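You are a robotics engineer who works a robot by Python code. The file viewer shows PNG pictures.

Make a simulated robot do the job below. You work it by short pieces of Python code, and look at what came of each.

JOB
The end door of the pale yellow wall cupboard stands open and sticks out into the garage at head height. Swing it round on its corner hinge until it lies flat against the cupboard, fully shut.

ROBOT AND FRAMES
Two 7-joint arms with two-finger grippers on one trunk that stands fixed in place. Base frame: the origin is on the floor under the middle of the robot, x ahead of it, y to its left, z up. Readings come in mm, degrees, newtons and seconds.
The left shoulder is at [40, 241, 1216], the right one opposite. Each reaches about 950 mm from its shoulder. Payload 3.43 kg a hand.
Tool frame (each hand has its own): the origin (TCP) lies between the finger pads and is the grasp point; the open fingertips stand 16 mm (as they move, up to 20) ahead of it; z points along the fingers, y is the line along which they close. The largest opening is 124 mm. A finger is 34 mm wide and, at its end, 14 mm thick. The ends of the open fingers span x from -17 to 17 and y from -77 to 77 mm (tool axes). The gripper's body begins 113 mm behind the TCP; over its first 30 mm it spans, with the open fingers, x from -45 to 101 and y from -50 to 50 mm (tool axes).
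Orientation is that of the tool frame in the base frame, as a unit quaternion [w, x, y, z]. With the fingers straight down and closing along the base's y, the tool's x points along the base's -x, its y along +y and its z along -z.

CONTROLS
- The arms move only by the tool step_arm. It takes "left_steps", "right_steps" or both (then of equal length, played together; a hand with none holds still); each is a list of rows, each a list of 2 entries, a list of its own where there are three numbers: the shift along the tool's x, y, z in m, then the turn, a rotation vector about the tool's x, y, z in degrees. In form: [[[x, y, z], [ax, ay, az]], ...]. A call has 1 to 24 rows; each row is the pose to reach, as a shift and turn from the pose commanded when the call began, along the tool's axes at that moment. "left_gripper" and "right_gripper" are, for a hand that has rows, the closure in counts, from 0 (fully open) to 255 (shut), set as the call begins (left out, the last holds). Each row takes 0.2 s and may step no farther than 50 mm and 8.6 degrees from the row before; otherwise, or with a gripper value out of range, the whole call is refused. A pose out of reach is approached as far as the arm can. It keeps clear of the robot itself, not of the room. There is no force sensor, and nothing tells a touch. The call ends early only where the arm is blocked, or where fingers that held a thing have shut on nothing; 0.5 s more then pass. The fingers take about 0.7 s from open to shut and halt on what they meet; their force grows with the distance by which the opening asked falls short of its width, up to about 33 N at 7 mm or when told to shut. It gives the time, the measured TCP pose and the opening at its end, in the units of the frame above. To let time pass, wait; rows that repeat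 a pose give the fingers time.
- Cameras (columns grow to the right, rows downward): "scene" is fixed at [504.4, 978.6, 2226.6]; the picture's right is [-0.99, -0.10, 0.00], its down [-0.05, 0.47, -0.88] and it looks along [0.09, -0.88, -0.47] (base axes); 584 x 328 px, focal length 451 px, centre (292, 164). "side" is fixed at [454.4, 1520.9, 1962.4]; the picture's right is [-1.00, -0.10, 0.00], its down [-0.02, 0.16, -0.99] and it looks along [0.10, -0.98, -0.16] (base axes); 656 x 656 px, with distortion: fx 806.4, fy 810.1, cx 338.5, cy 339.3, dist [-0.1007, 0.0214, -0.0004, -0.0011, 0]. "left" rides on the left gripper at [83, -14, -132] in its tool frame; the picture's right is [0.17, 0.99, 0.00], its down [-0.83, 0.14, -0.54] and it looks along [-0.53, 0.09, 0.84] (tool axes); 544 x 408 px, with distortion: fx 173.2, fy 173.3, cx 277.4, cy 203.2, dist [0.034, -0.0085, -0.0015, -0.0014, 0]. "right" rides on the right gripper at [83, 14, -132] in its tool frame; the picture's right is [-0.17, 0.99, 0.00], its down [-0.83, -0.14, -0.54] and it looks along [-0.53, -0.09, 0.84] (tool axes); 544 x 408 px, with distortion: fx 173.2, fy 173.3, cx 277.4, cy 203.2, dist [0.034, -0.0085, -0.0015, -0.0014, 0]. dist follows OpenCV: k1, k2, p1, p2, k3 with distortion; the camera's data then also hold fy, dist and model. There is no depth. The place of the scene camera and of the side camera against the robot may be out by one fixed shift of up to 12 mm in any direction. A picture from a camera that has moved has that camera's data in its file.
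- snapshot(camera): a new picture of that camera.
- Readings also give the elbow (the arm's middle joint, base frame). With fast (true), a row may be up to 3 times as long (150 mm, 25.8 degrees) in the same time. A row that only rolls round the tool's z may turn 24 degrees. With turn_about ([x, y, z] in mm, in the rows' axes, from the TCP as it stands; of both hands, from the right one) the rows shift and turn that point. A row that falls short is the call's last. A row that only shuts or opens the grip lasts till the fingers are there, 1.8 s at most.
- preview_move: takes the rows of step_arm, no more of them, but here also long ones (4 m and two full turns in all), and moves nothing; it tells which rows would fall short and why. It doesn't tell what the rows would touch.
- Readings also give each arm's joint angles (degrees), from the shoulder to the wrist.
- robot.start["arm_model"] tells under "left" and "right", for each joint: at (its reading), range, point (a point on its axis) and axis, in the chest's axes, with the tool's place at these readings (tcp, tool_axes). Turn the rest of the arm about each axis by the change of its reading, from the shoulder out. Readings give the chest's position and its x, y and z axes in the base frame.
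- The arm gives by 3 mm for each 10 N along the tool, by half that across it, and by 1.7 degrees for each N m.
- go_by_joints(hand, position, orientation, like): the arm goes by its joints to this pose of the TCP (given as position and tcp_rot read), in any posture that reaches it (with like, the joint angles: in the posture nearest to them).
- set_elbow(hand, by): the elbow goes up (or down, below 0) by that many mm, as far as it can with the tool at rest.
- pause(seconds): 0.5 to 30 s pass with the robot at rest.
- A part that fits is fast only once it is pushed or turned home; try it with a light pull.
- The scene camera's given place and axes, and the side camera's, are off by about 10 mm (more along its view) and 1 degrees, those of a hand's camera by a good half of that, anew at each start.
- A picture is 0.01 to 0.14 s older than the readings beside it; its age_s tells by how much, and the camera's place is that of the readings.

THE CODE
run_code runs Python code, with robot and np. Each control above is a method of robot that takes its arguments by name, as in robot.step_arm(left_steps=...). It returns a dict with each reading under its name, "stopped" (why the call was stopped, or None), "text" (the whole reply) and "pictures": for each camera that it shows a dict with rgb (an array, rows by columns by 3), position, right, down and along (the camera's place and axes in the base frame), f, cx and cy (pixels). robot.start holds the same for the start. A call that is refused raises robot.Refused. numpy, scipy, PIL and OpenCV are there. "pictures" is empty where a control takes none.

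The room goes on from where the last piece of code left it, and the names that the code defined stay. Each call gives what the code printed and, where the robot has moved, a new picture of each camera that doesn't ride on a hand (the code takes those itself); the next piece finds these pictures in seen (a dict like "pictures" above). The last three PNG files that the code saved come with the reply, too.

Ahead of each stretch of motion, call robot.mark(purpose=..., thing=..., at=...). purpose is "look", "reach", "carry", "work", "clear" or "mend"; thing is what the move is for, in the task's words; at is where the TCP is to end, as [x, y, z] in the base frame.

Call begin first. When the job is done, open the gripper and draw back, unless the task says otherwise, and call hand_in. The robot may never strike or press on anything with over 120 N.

Request:
begin()

```text
The code runs in /workdir/runs/start0.
t: 0.0
left_position: [425.1, 143.5, 1309.8]
left_tcp_rot: [0.0, -0.002, 1.0, -0.001]
left_finger_gap: 124.1
left_joint angles: [137.7, 33.2, -98.9, 94.2, -96.8, 131.8, -164.8]
left_elbow: [260.8, 414.9, 1450.8]
right_position: [314.7, -170.1, 1310.1]
right_tcp_rot: [0.0, 0.001, 1.0, 0.0]
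right_finger_gap: 124.2
right_joint angles: [131.3, 42.7, -77.9, 112.3, -101.3, 145.1, -155.4]
right_elbow: [251.8, -466.3, 1412.3]
chest position: [0.6, 0.2, 1215.8]
chest axes: [[1.0, 0.0, 0.0], [0.0, 1.0, 0.0], [0.0, 0.0, 1.0]]
at 0 s; pictures: scene, side
```

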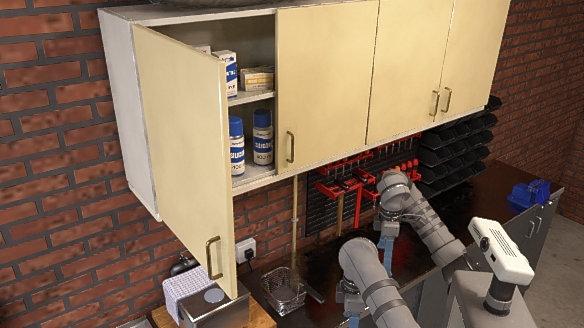

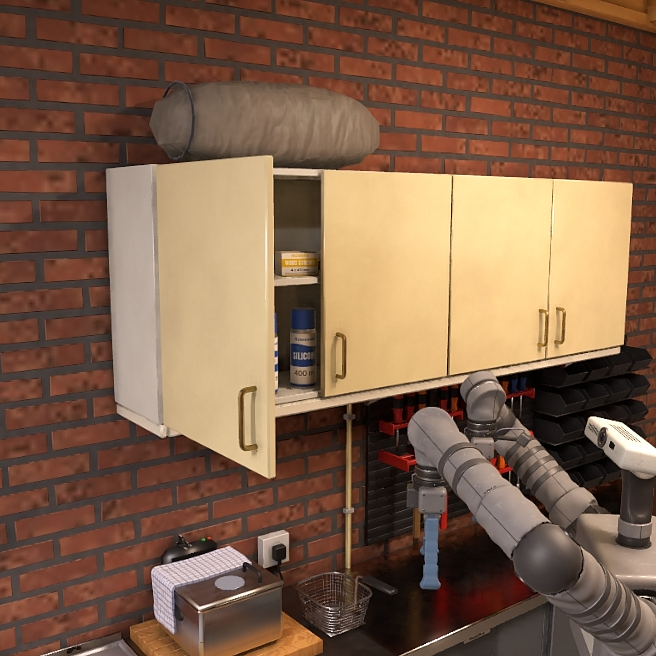

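```python
import json
from PIL import Image
s=robot.start
for k,v in s.items():
    if k not in('pictures','text'): print(k,v)
for c,p in s['pictures'].items():
    print(c,{k:v for k,v in p.items() if k!='rgb'})
    Image.fromarray(p['rgb']).resize((p['rgb'].shape[1]*2,p['rgb'].shape[0]*2),Image.BICUBIC).save(f'{c}0.png')
```

```text
stopped None
t 0.0
left_position [425.1, 143.5, 1309.8]
left_tcp_rot [0.0, -0.002, 1.0, -0.001]
left_finger_gap 124.1
left_joint angles [137.7, 33.2, -98.9, 94.2, -96.8, 131.8, -164.8]
left_elbow [260.8, 414.9, 1450.8]
right_position [314.7, -170.1, 1310.1]
right_tcp_rot [0.0, 0.001, 1.0, 0.0]
right_finger_gap 124.2
right_joint angles [131.3, 42.7, -77.9, 112.3, -101.3, 145.1, -155.4]
right_elbow [251.8, -466.3, 1412.3]
chest position [0.6, 0.2, 1215.8]
chest axes [[1.0, 0.0, 0.0], [0.0, 1.0, 0.0], [0.0, 0.0, 1.0]]
arm_model {'left': {'at': [137.74, 33.2, -98.86, 94.17, -96.84, 131.81, -164.83], 'range': [[-66.0, 170.0], [-23.0, 147.0], [-147.0, 147.0], [2.0, 144.0], [-164.0, 164.0], [-164.0, 164.0], [-172.0, 172.0]], 'point': [[40.0, 168.3, 0.0], [40.0, 241.2, 0.0], [101.8, 301.4, 68.0], [261.0, 416.0, 236.1], [326.0, 339.1, 282.8], [424.6, 143.6, 339.6], [424.6, 143.5, 284.6]], 'axis': [[0.0, -1.0, 0.0], [-0.7401, 0.0, 0.6725], [-0.5627, -0.5476, -0.6193], [0.6746, 0.1288, -0.7268], [-0.4356, 0.8644, -0.2511], [0.2249, 0.8369, 0.499], [-0.0003, 0.0015, 1.0]], 'slides': [False, False, False, False, False, False, False], 'tcp': [424.6, 143.2, 94.6], 'tool_axes': [[-1.0, -0.0017, -0.0003], [-0.0017, 1.0, -0.0015], [0.0003, -0.0015, -1.0]]}, 'right': {'at': [131.35, 42.71, -77.94, 112.27, -101.33, 145.12, -155.41], 'range': [[-66.0, 170.0], [-23.0, 147.0], [-147.0, 147.0], [2.0, 144.0], [-164.0, 164.0], [-164.0, 164.0], [-172.0, 172.0]], 'point':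 [[40.0, -168.4, 0.0], [40.0, -241.3, 0.0], [100.6, -315.8, 53.3], [253.3, -467.3, 196.4], [286.7, -380.2, 256.5], [314.8, -171.6, 339.5], [314.7, -171.5, 284.5]], 'axis': [[0.0, -1.0, 0.0], [0.6606, 0.0, -0.7507], [0.5516, -0.6783, 0.4854], [-0.7524, -0.1535, 0.6405], [0.1241, 0.922, 0.3667], [-0.3592, 0.789, -0.4984], [-0.0005, 0.0019, -1.0]], 'slides': [False, False, False, False, False, False, False], 'tcp': [314.6, -171.1, 94.5], 'tool_axes': [[-1.0, 0.0017, 0.0005], [0.0017, 1.0, 0.0019], [-0.0005, 0.0019, -1.0]]}}
scene {'position': array([ 504.4,  978.6, 2226.6]), 'right': array([-0.9948, -0.1018,  0.    ]), 'down': array([-0.048 ,  0.4693, -0.8817]), 'along': array([ 0.0897, -0.8772, -0.4717]), 'f': 450.6, 'cx': 292.0, 'cy': 164.0, 'age_s': 0.052}
right {'position': array([ 231.1, -157. , 1443.4]), 'right': array([0.1681, 0.9858, 0.0018]), 'down': array([ 0.8303, -0.1425,  0.5389]), 'along': array([ 0.5315, -0.089 , -0.8424]), 'f': 173.2, 'cx': 277.4, 'cy': 203.2, 'fy': 173.3, 'dist': array([ 0.034 , -0.0085, -0.0015, -0.0014,  0.    ]), 'model': 'radial', 'age_s': 0.021}
left {'position': array([ 343.2,  128.8, 1443. ]), 'right': array([-1.67e-01,  9.86e-01, -9.00e-04]), 'down': array([0.8297, 0.1411, 0.54  ]), 'along': array([ 0.5325,  0.0894, -0.8417]), 'f': 173.2, 'cx': 277.4, 'cy': 203.2, 'fy': 173.3, 'dist': array([ 0.034 , -0.0085, -0.0015, -0.0014,  0.    ]), 'model': 'radial', 'age_s': 0.053}
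side {'position': array([ 454.4, 1520.9, 1962.4]), 'right': array([-0.9952, -0.098 ,  0.    ]), 'down': array([-0.0161,  0.163 , -0.9865]), 'along': array([ 0.0967, -0.9817, -0.1637]), 'f': 806.4, 'cx': 338.5, 'cy': 339.3, 'fy': 810.1, 'dist': array([-0.1007,  0.0214, -0.0004, -0.0011,  0.    ]), 'model': 'radial', 'age_s': 0.031}
at 0 s; pictures: right0.png, left0.png, side0.png
```

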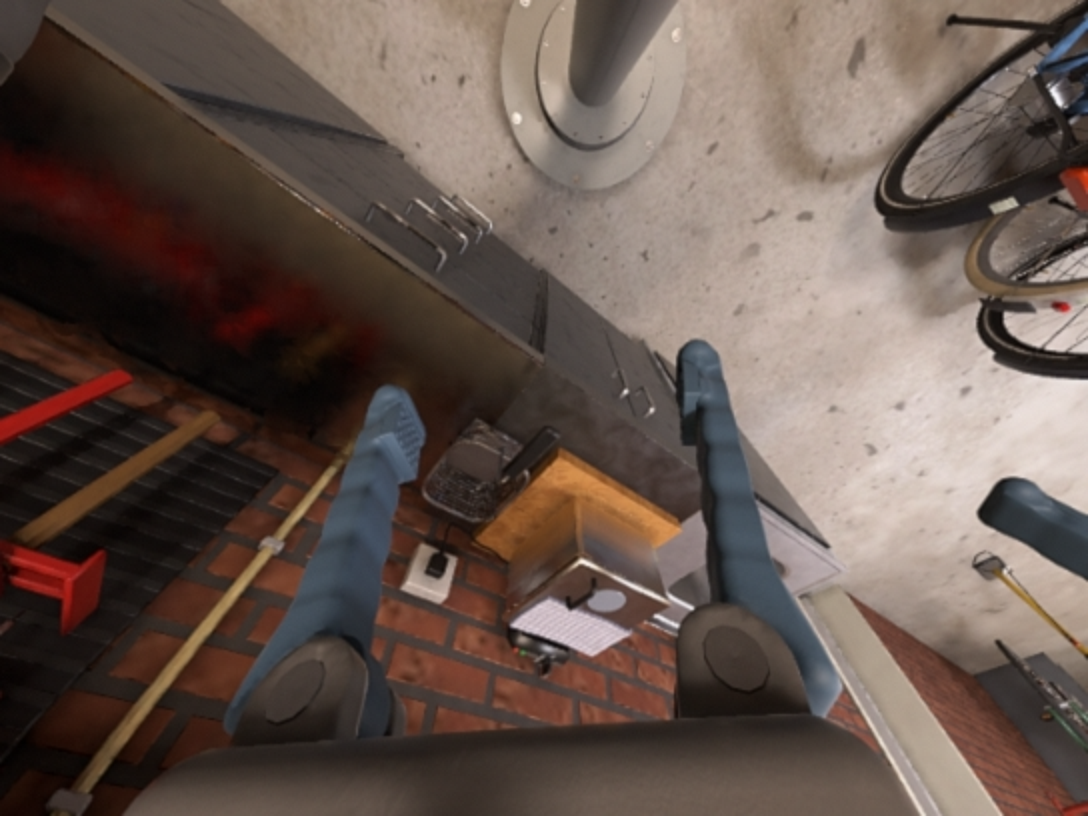

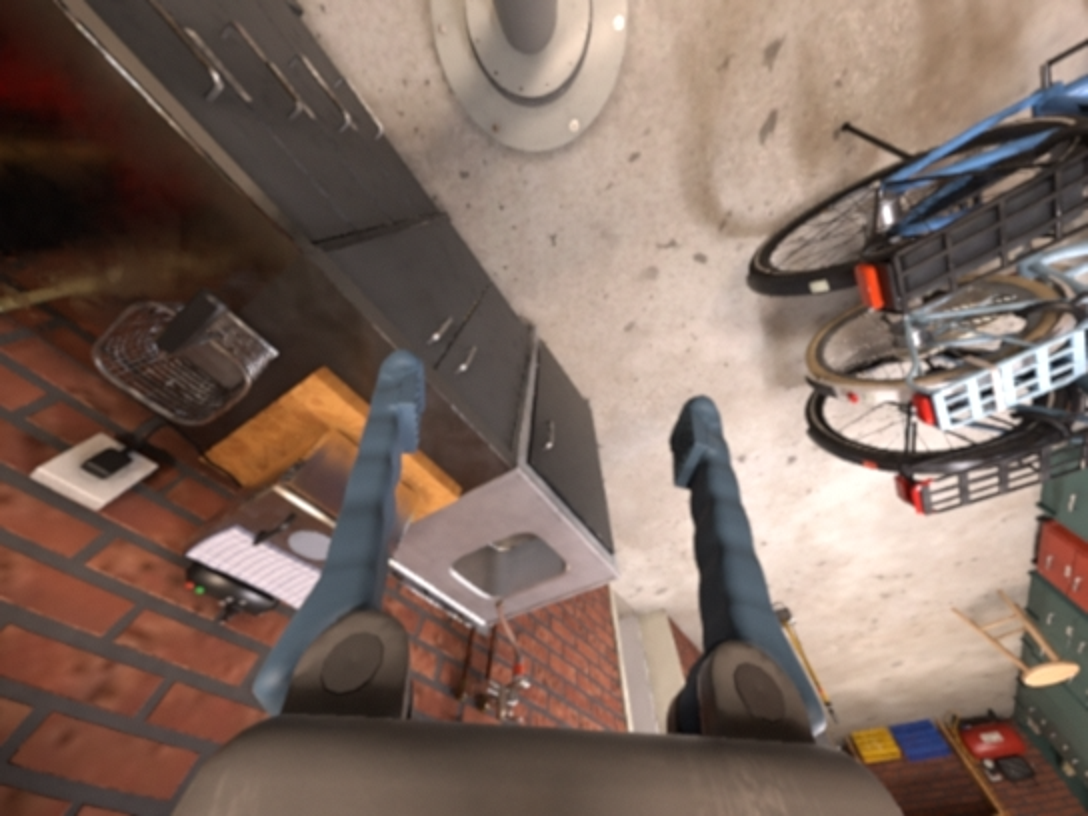

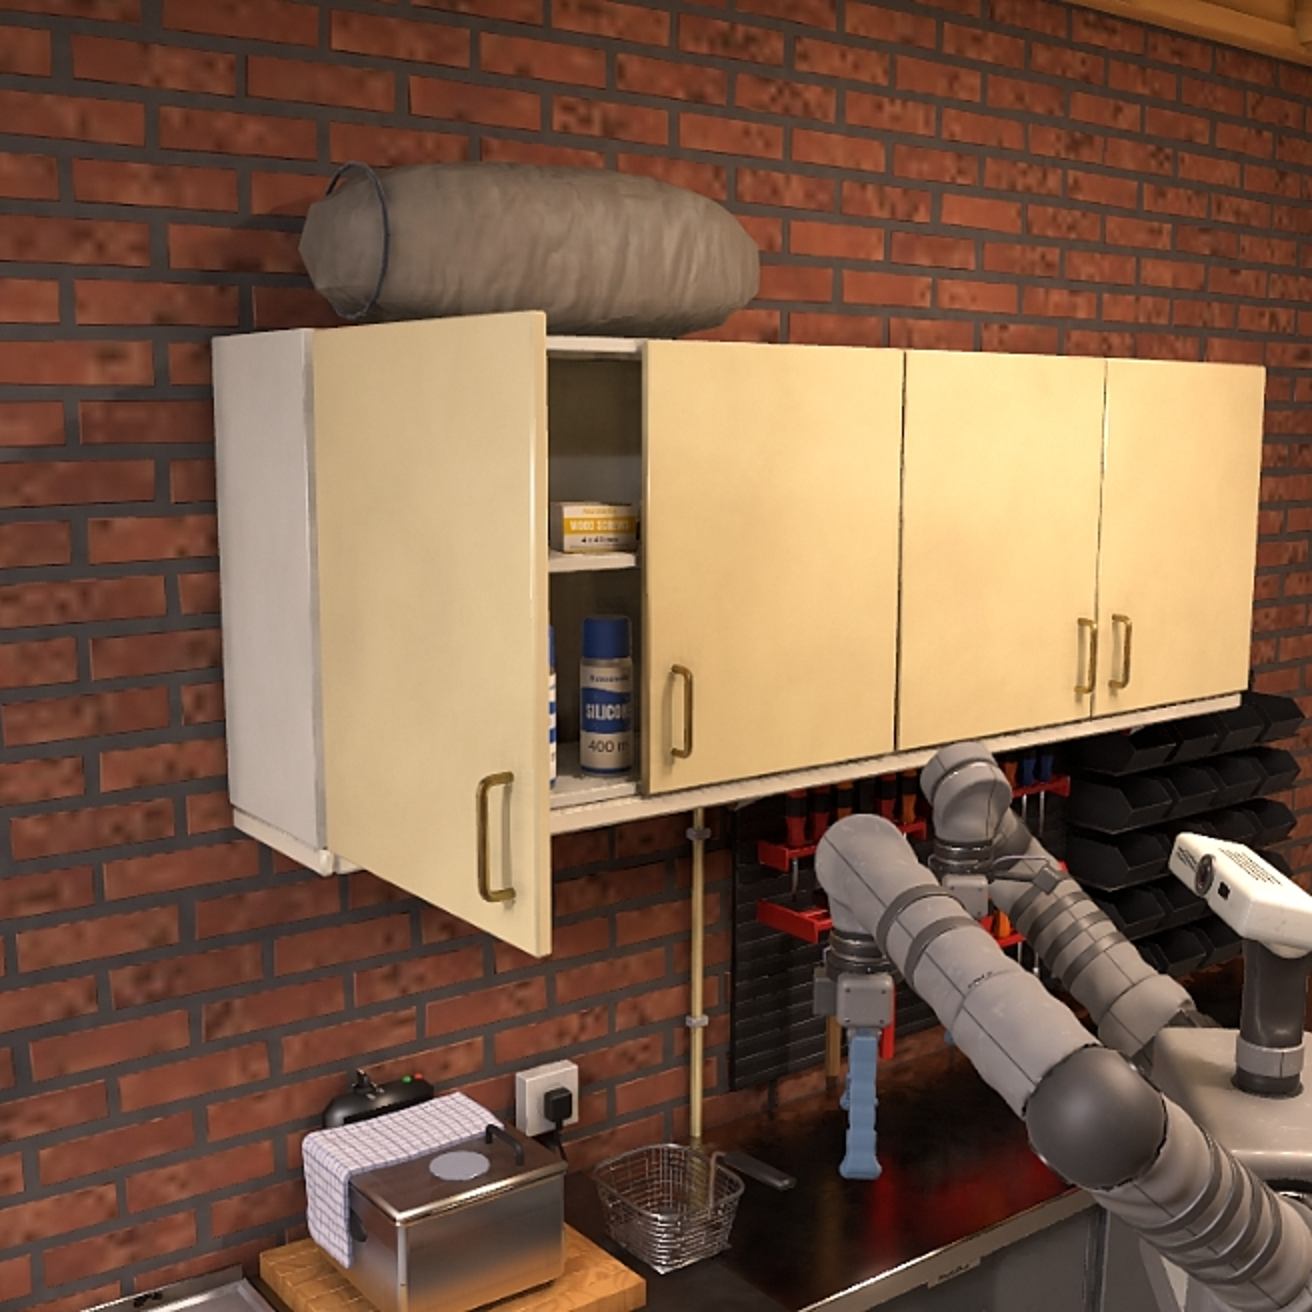

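```python
import cv2
from PIL import ImageDraw
def crop(p,x0,y0,x1,y1,sc,step=10):
    im=Image.fromarray(p['rgb'][y0:y1,x0:x1]).resize(((x1-x0)*sc,(y1-y0)*sc),Image.BICUBIC)
    d=ImageDraw.Draw(im)
    for x in range((x0//step+1)*step,x1,step):
        X=(x-x0+0.5)*sc; d.line([(X,0),(X,8)],fill=(0,255,0)); d.text((X+2,8),str(x),fill=(0,255,0))
        for y in range((y0//step+1)*step,y1,step):
            Y=(y-y0+0.5)*sc; d.ellipse([X-1,Y-1,X+1,Y+1],fill=(0,255,255))
    for y in range((y0//step+1)*step,y1,step):
        Y=(y-y0+0.5)*sc; d.line([(0,Y),(8,Y)],fill=(0,255,0)); d.text((10,Y-4),str(y),fill=(0,255,0))
    return im
P=s['pictures']
crop(P['scene'],85,0,305,170,6).save('a.png')
crop(P['scene'],110,140,330,320,6).save('b.png')
crop(P['scene'],330,0,530,170,6).save('c.png')
```

```text
at 0 s; pictures: a.png, b.png, c.png
```

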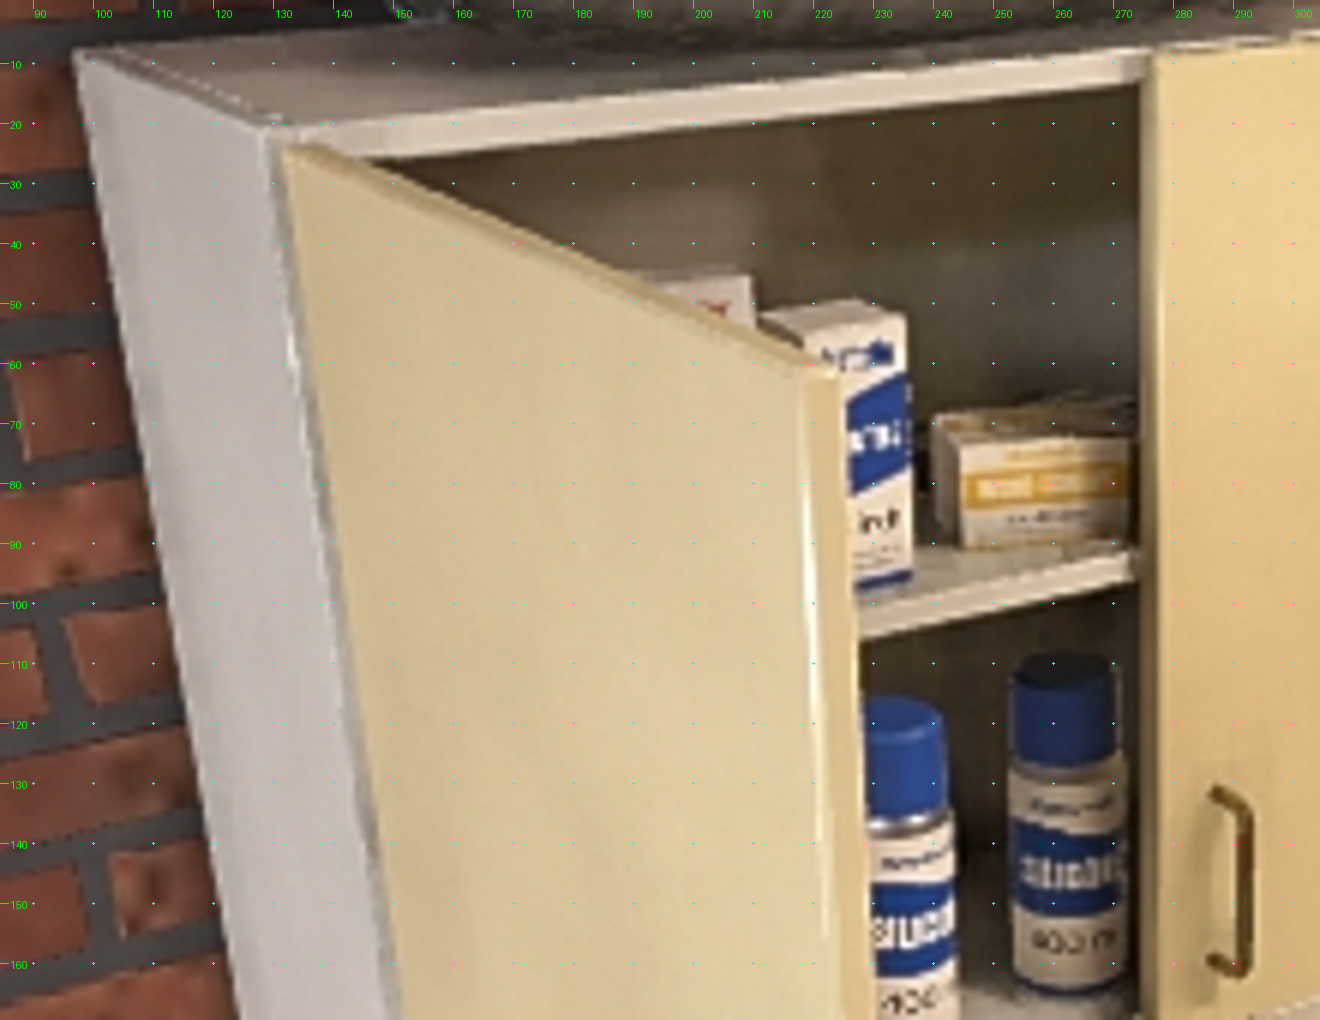

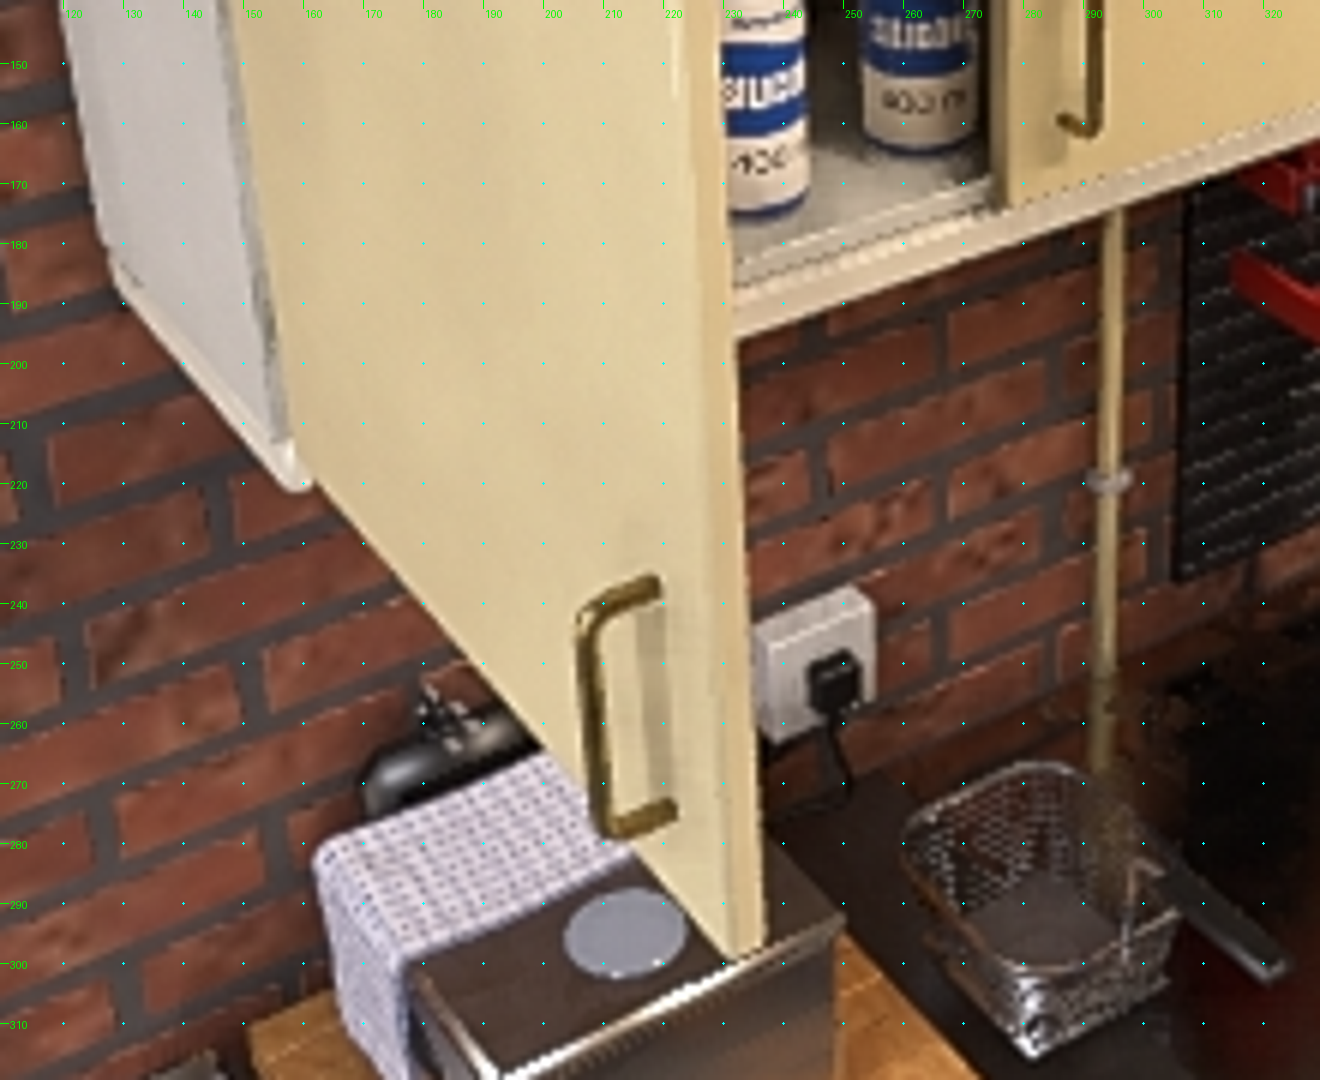

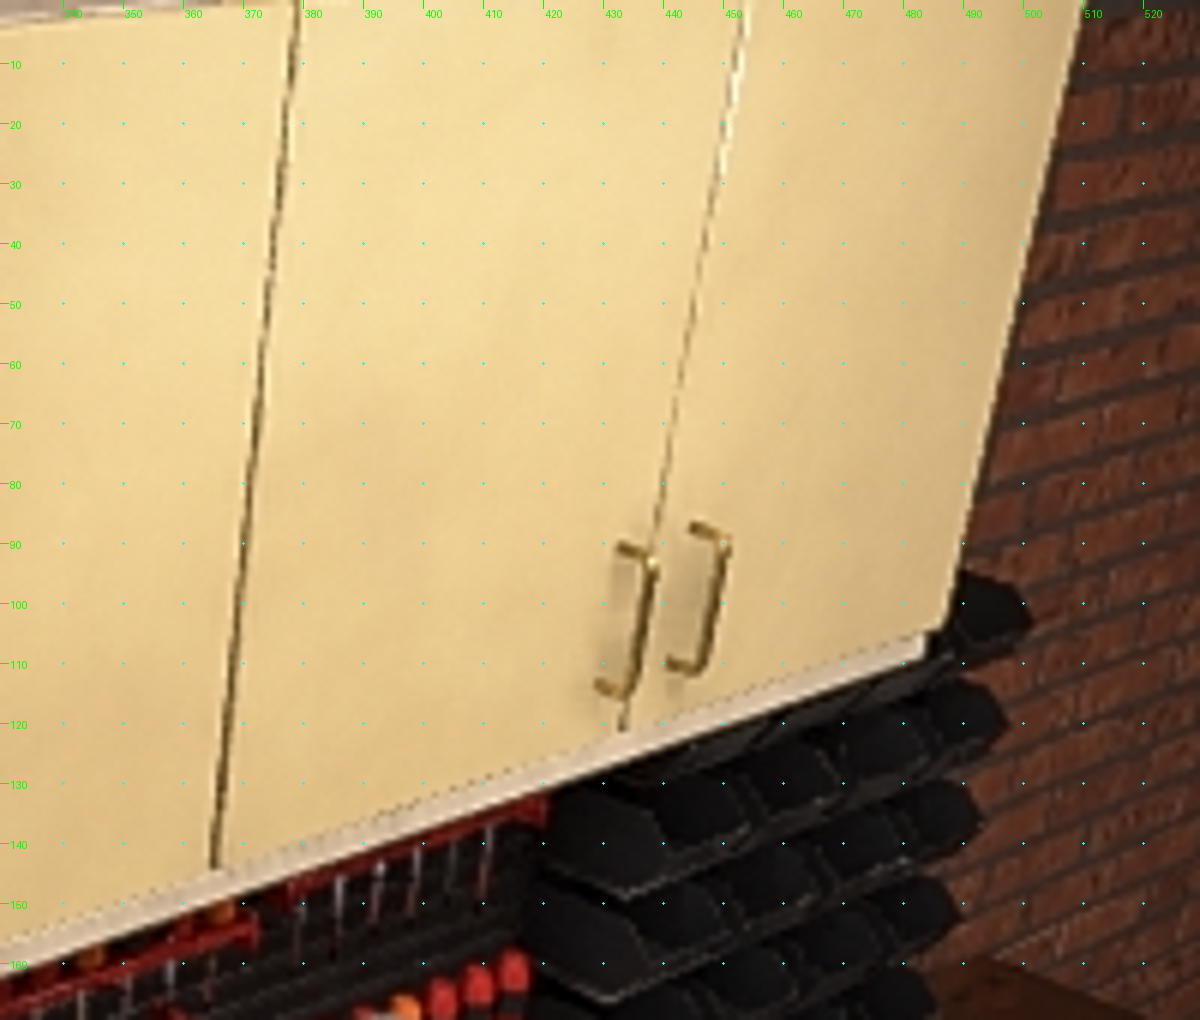

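```python
crop(P['side'],95,135,345,215,6).save('a.png')
crop(P['side'],105,320,365,495,5).save('b.png')
crop(P['side'],430,160,650,390,5).save('c.png')
```

```text
at 0 s; pictures: a.png, b.png, c.png
```

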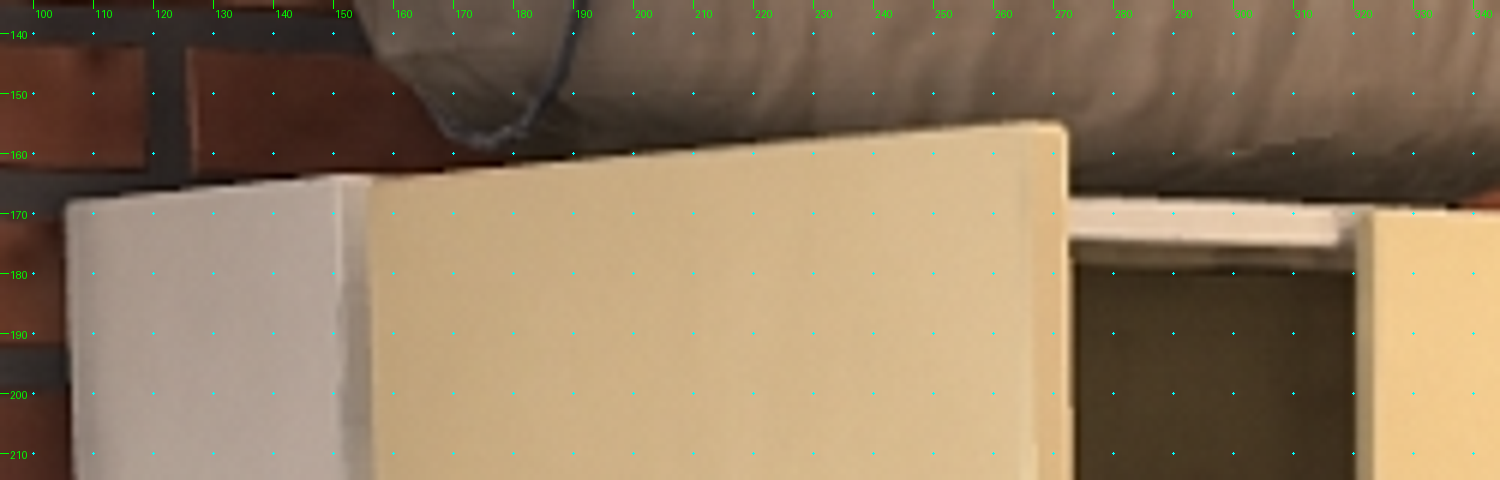

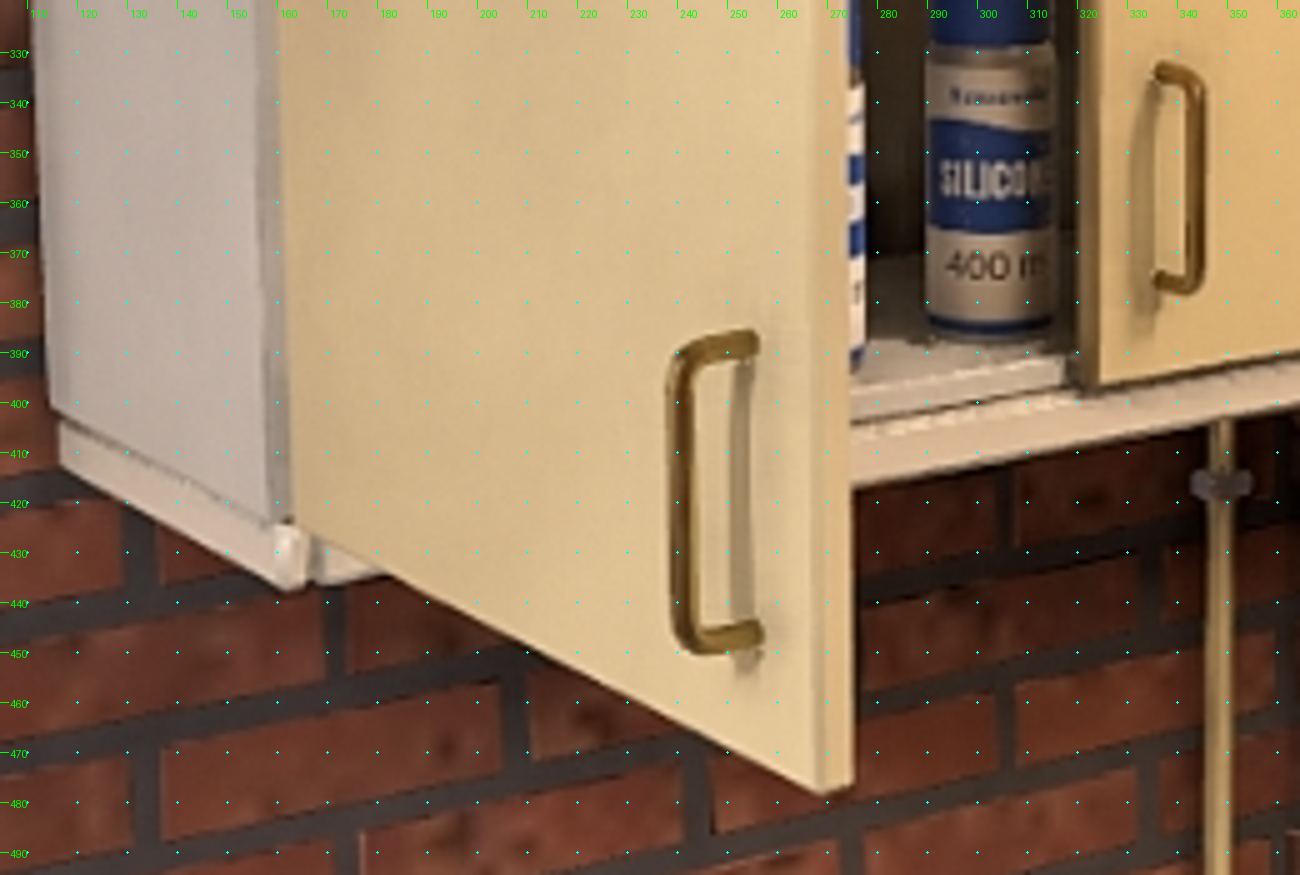

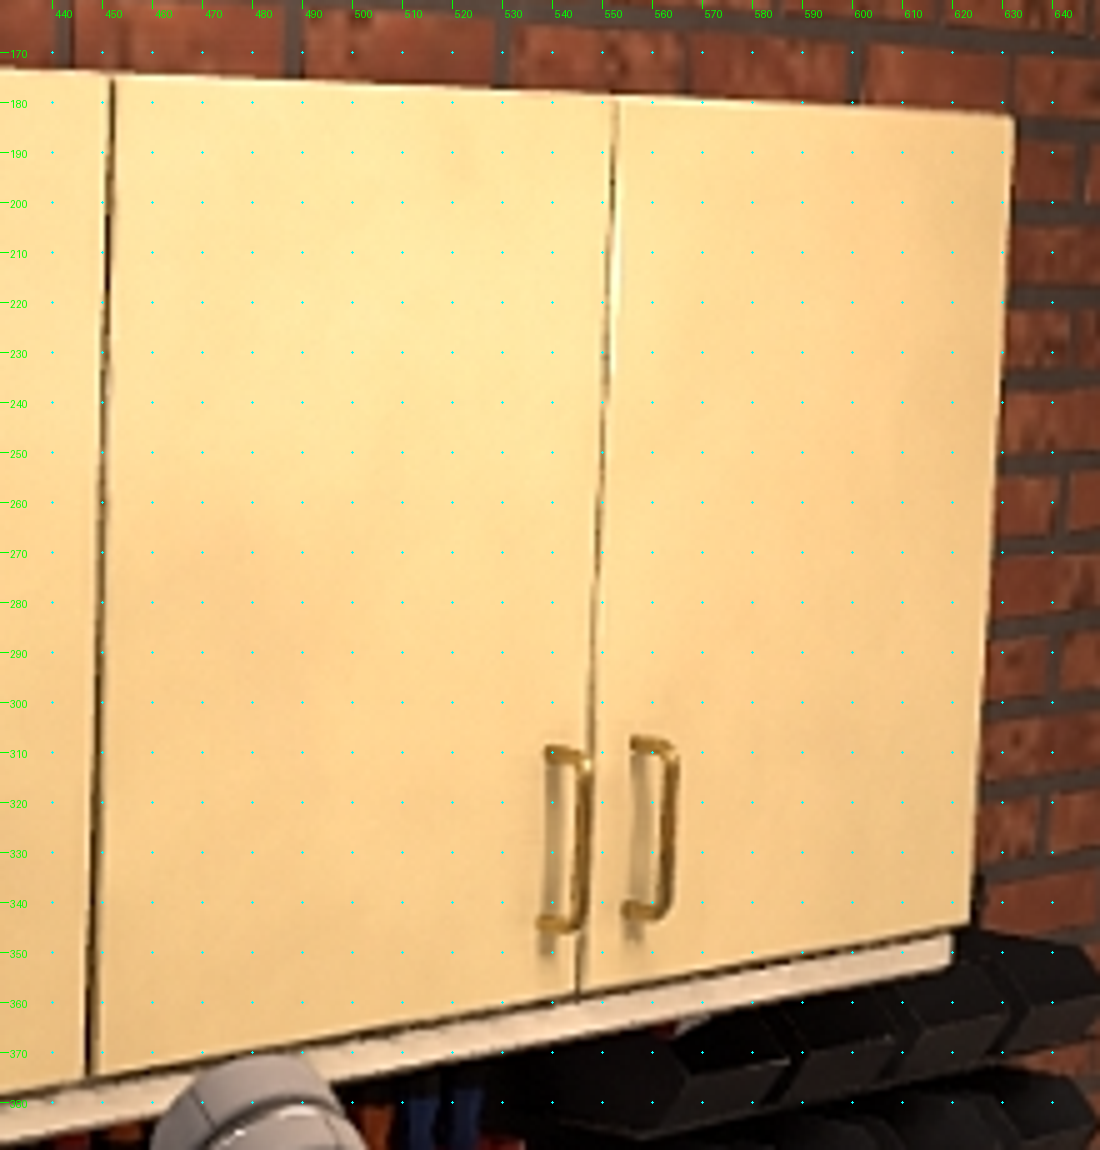

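```python
np.set_printoptions(precision=1,suppress=True,linewidth=150)
from scipy.spatial.transform import Rotation as Rot
def KD(p):
    K=np.array([[p['f'],0,p['cx']],[0,p.get('fy',p['f']),p['cy']],[0,0,1.]])
    return K,np.array(p.get('dist',np.zeros(5)),float)
def Rc(p): return np.array([p['right'],p['down'],p['along']])
def ray(p,uv):
    K,D=KD(p); n=cv2.undistortPoints(np.array([[uv]],float),K,D)[0,0]
    d=Rc(p).T@np.array([n[0],n[1],1]); return np.array(p['position'],float),d/np.linalg.norm(d)
def proj(p,X):
    K,D=KD(p); X=np.atleast_2d(X).astype(float)
    c=(X-p['position'])@Rc(p).T
    return cv2.projectPoints(c,np.zeros(3),np.zeros(3),K,D)[0][:,0]
def tri(rs):
    A=np.zeros((3,3));b=np.zeros(3)
    for o,d in rs:
        M=np.eye(3)-np.outer(d,d);A+=M;b+=M@o
    X=np.linalg.solve(A,b)
    return X,[np.linalg.norm(np.cross(X-o,d)) for o,d in rs]
pts={
'back_top':((96.7,7.7),(105.6,168)),
'carc_top':((127.7,21),(150.8,163.7)),
'hinge_top':((131.7,24),(155.5,164.5)),
'free_top_o':((218,61.5),(266.5,154.8)),
'free_top_i':((224.2,60.5),(272.3,155.3)),
'free_bot_o':((231.5,299.5),(268.5,478.5)),
'free_bot_i':((237.2,296.7),(275.2,476.5)),
'hinge_bot':((158.6,215.3),(163.3,424.5)),
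'h_top':((218.3,237.3),(255,388)),
'h_bot':((221,274),(256,446)),
'd2_top':((277,8.7),(323.5,169.7)),
'd2_bot':((277.5,174),(324.5,396.3)),
'h2_top':((287,131.7),(336.5,333.8)),
'h2_bot':((286.5,159.5),(336.3,375.3)),
'd23_bot':((365,144.5),(447.3,374.5)),
'd34_bot':((433,121.5),(545,359)),
'h3_top':((432.8,90.7),(539.2,310)),
'h3_bot':((429.3,113.6),(538,344.2)),
'h4_top':((445,87.2),(556.5,308)),
'h4_bot':((441.2,110),(555,341.3)),
'd4_bot':((487,104),(623.5,344)),
}
for k,(a,b) in pts.items():
    X,e=tri([ray(P['scene'],a),ray(P['side'],b)]);print(k,X,np.round(e,1))
def q2R(q): return Rot.from_quat([q[1],q[2],q[3],q[0]]).as_matrix()
for h in('left','right'):
    p0=np.array(s[h+'_position']);R0=q2R(s[h+'_tcp_rot'])
    for c in('scene','side'):
        print(h,c,proj(P[c],[p0+R0@np.array(v) for v in([0,69,16],[0,-69,16],[0,0,-113],[0,0,-245])]).tolist())
crop(P['side'],385,390,625,610,5).save('a.png')
crop(P['scene'],310,160,480,328,6).save('b.png')
```

```text
back_top [1110.1 -140.3 2041.1] [1.8 1.8]
carc_top [ 958.    20.3 2040.9] [0.5 0.5]
hinge_top [ 943.    36.7 2038.2] [0.9 0.9]
free_top_o [ 685.   307.  2037.8] [2.7 2.7]
free_top_i [ 677.5  298.7 2037.4] [2.5 2.5]
free_bot_o [ 695.1  296.  1530.3] [6.5 6.5]
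free_bot_i [ 685.1  287.5 1531. ] [6.1 6.1]
hinge_bot [ 954.7   24.8 1538.3] [4.8 4.8]
h_top [ 718.   274.8 1674.2] [5.8 5.8]
h_bot [ 719.4  272.9 1577.1] [6.7 6.7]
d2_top [ 658.4 -192.7 2036.5] [3.6 3.6]
d2_bot [ 664.9 -222.9 1543. ] [7.3 7.3]
h2_top [ 637.4 -233.6 1682.2] [5.7 5.7]
h2_bot [ 638.9 -235.7 1588.3] [6.5 6.5]
d23_bot [ 386.3 -455.3 1547.7] [9.3 9.3]
d34_bot [ 108.6 -710.  1541.3] [11.6 11.6]
h3_top [ 137.7 -661.5 1683.4] [11.9 11.9]
h3_bot [ 135.8 -670.4 1589.2] [11.8 11.8]
h4_top [  83.9 -709.8 1683. ] [12.5 12.5]
h4_bot [  84.  -709.7 1590.9] [12.4 12.4]
d4_bot [-153.9 -913.7 1550.3] [15.7 15.7]
left scene [[356.0860139964003, 354.37471950125786], [354.72390064201556, 311.68655867836026], [358.8636011541109, 294.85245572342046], [362.8628797005764, 252.42099199218887]]
left side [[428.70234647824844, 596.4206307764035], [427.7156861355881, 562.2450562479851], [429.9387165752024, 511.93723757277166], [431.6452819915154, 440.8950580510426]]
right scene [[390.1769902102622, 270.7587100797073], [386.5362688761635, 242.52445718716325], [392.55707543289833, 222.71425404660877], [397.3461752964979, 185.39735132691195]]
right side [[479.39608240611153, 528.1019510608547], [475.1919004097663, 504.432905766867], [479.28823004517153, 459.35651754426294], [481.310579872772, 399.7570318421023]]
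at 0 s; pictures: a.png, b.png
```

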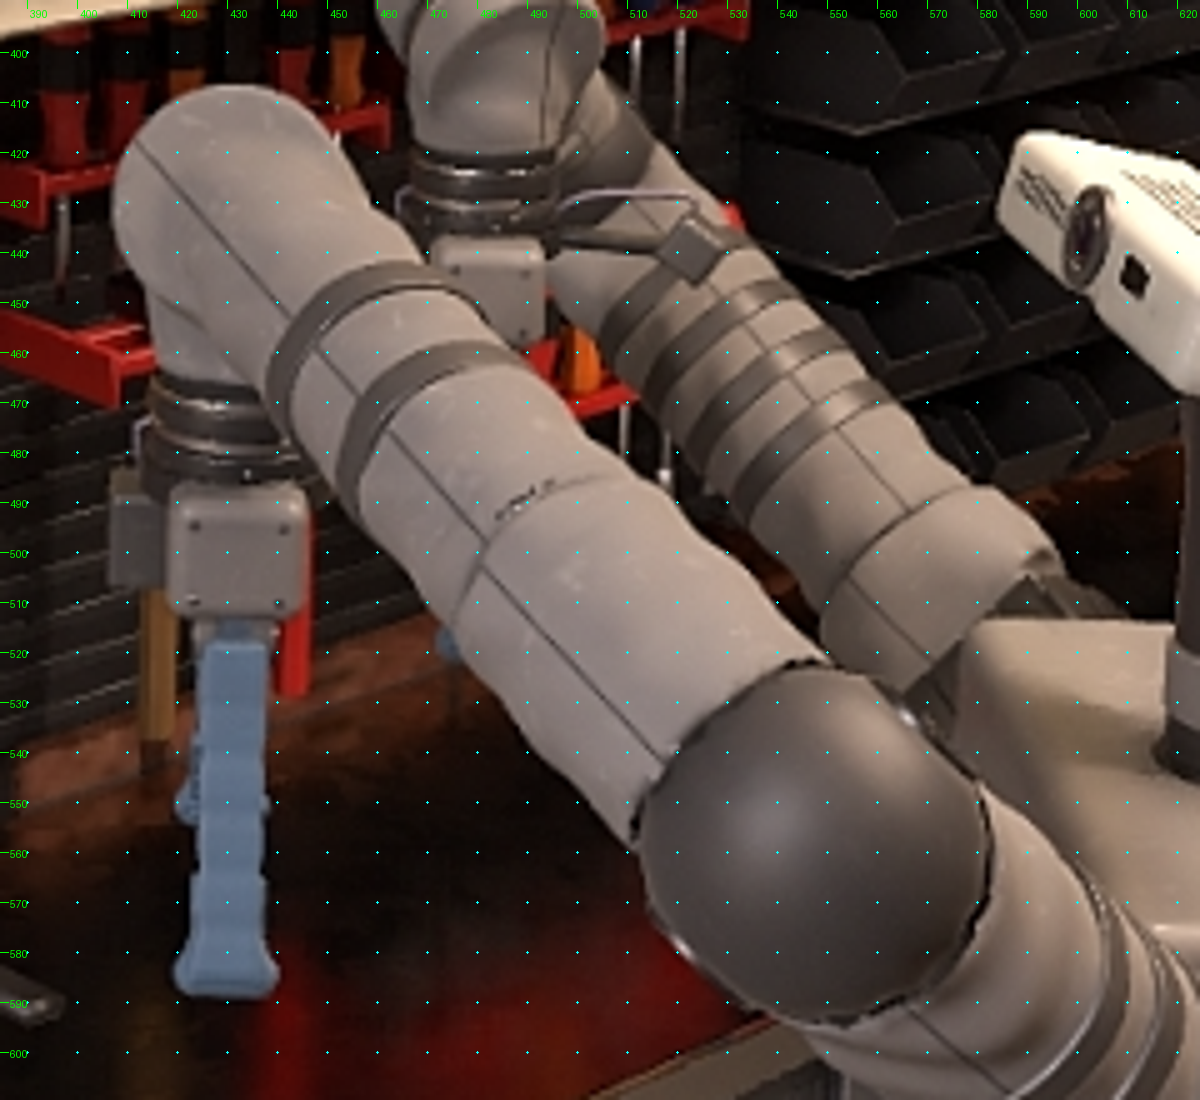

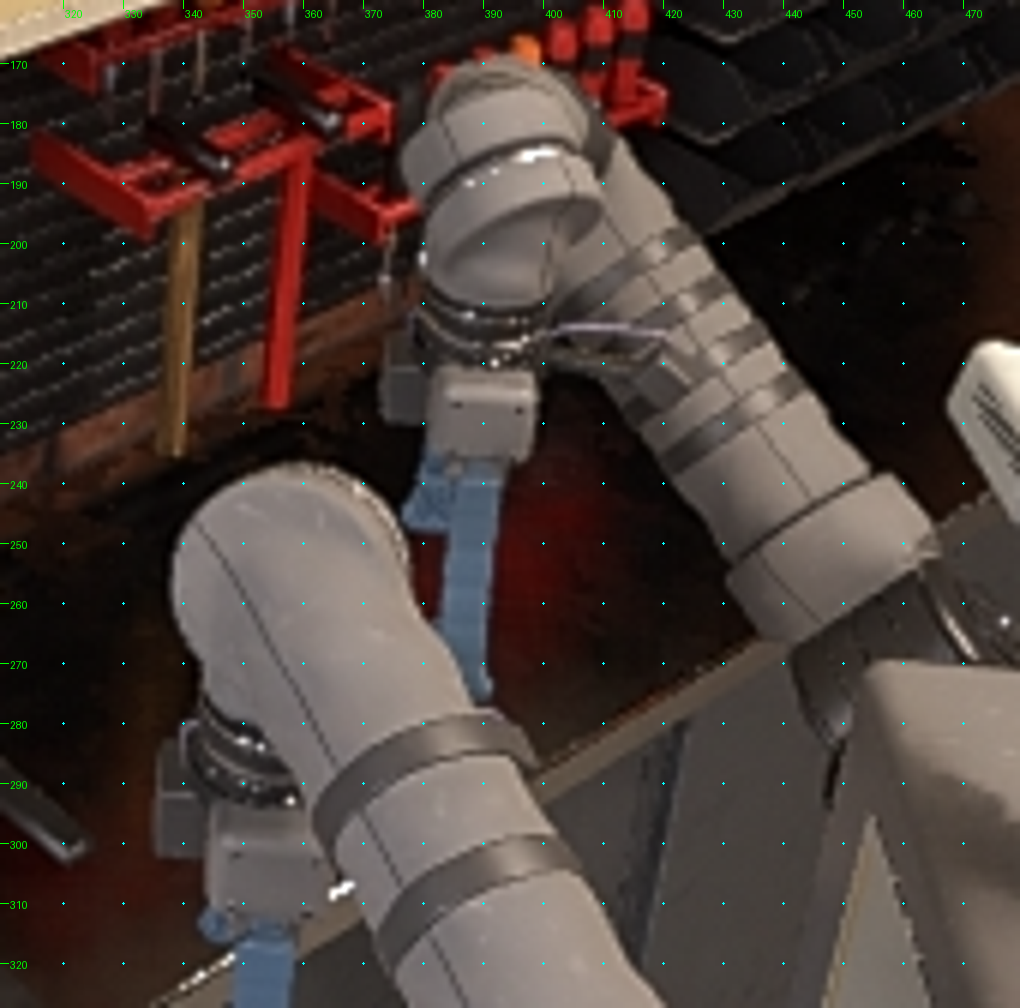

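```python
crop(P['side'],120,490,410,656,5).save('a.png')
crop(P['right'],120,190,360,350,6).save('b.png')
crop(P['left'],0,130,250,330,6).save('c.png')
```

```text
at 0 s; pictures: a.png, b.png, c.png
```

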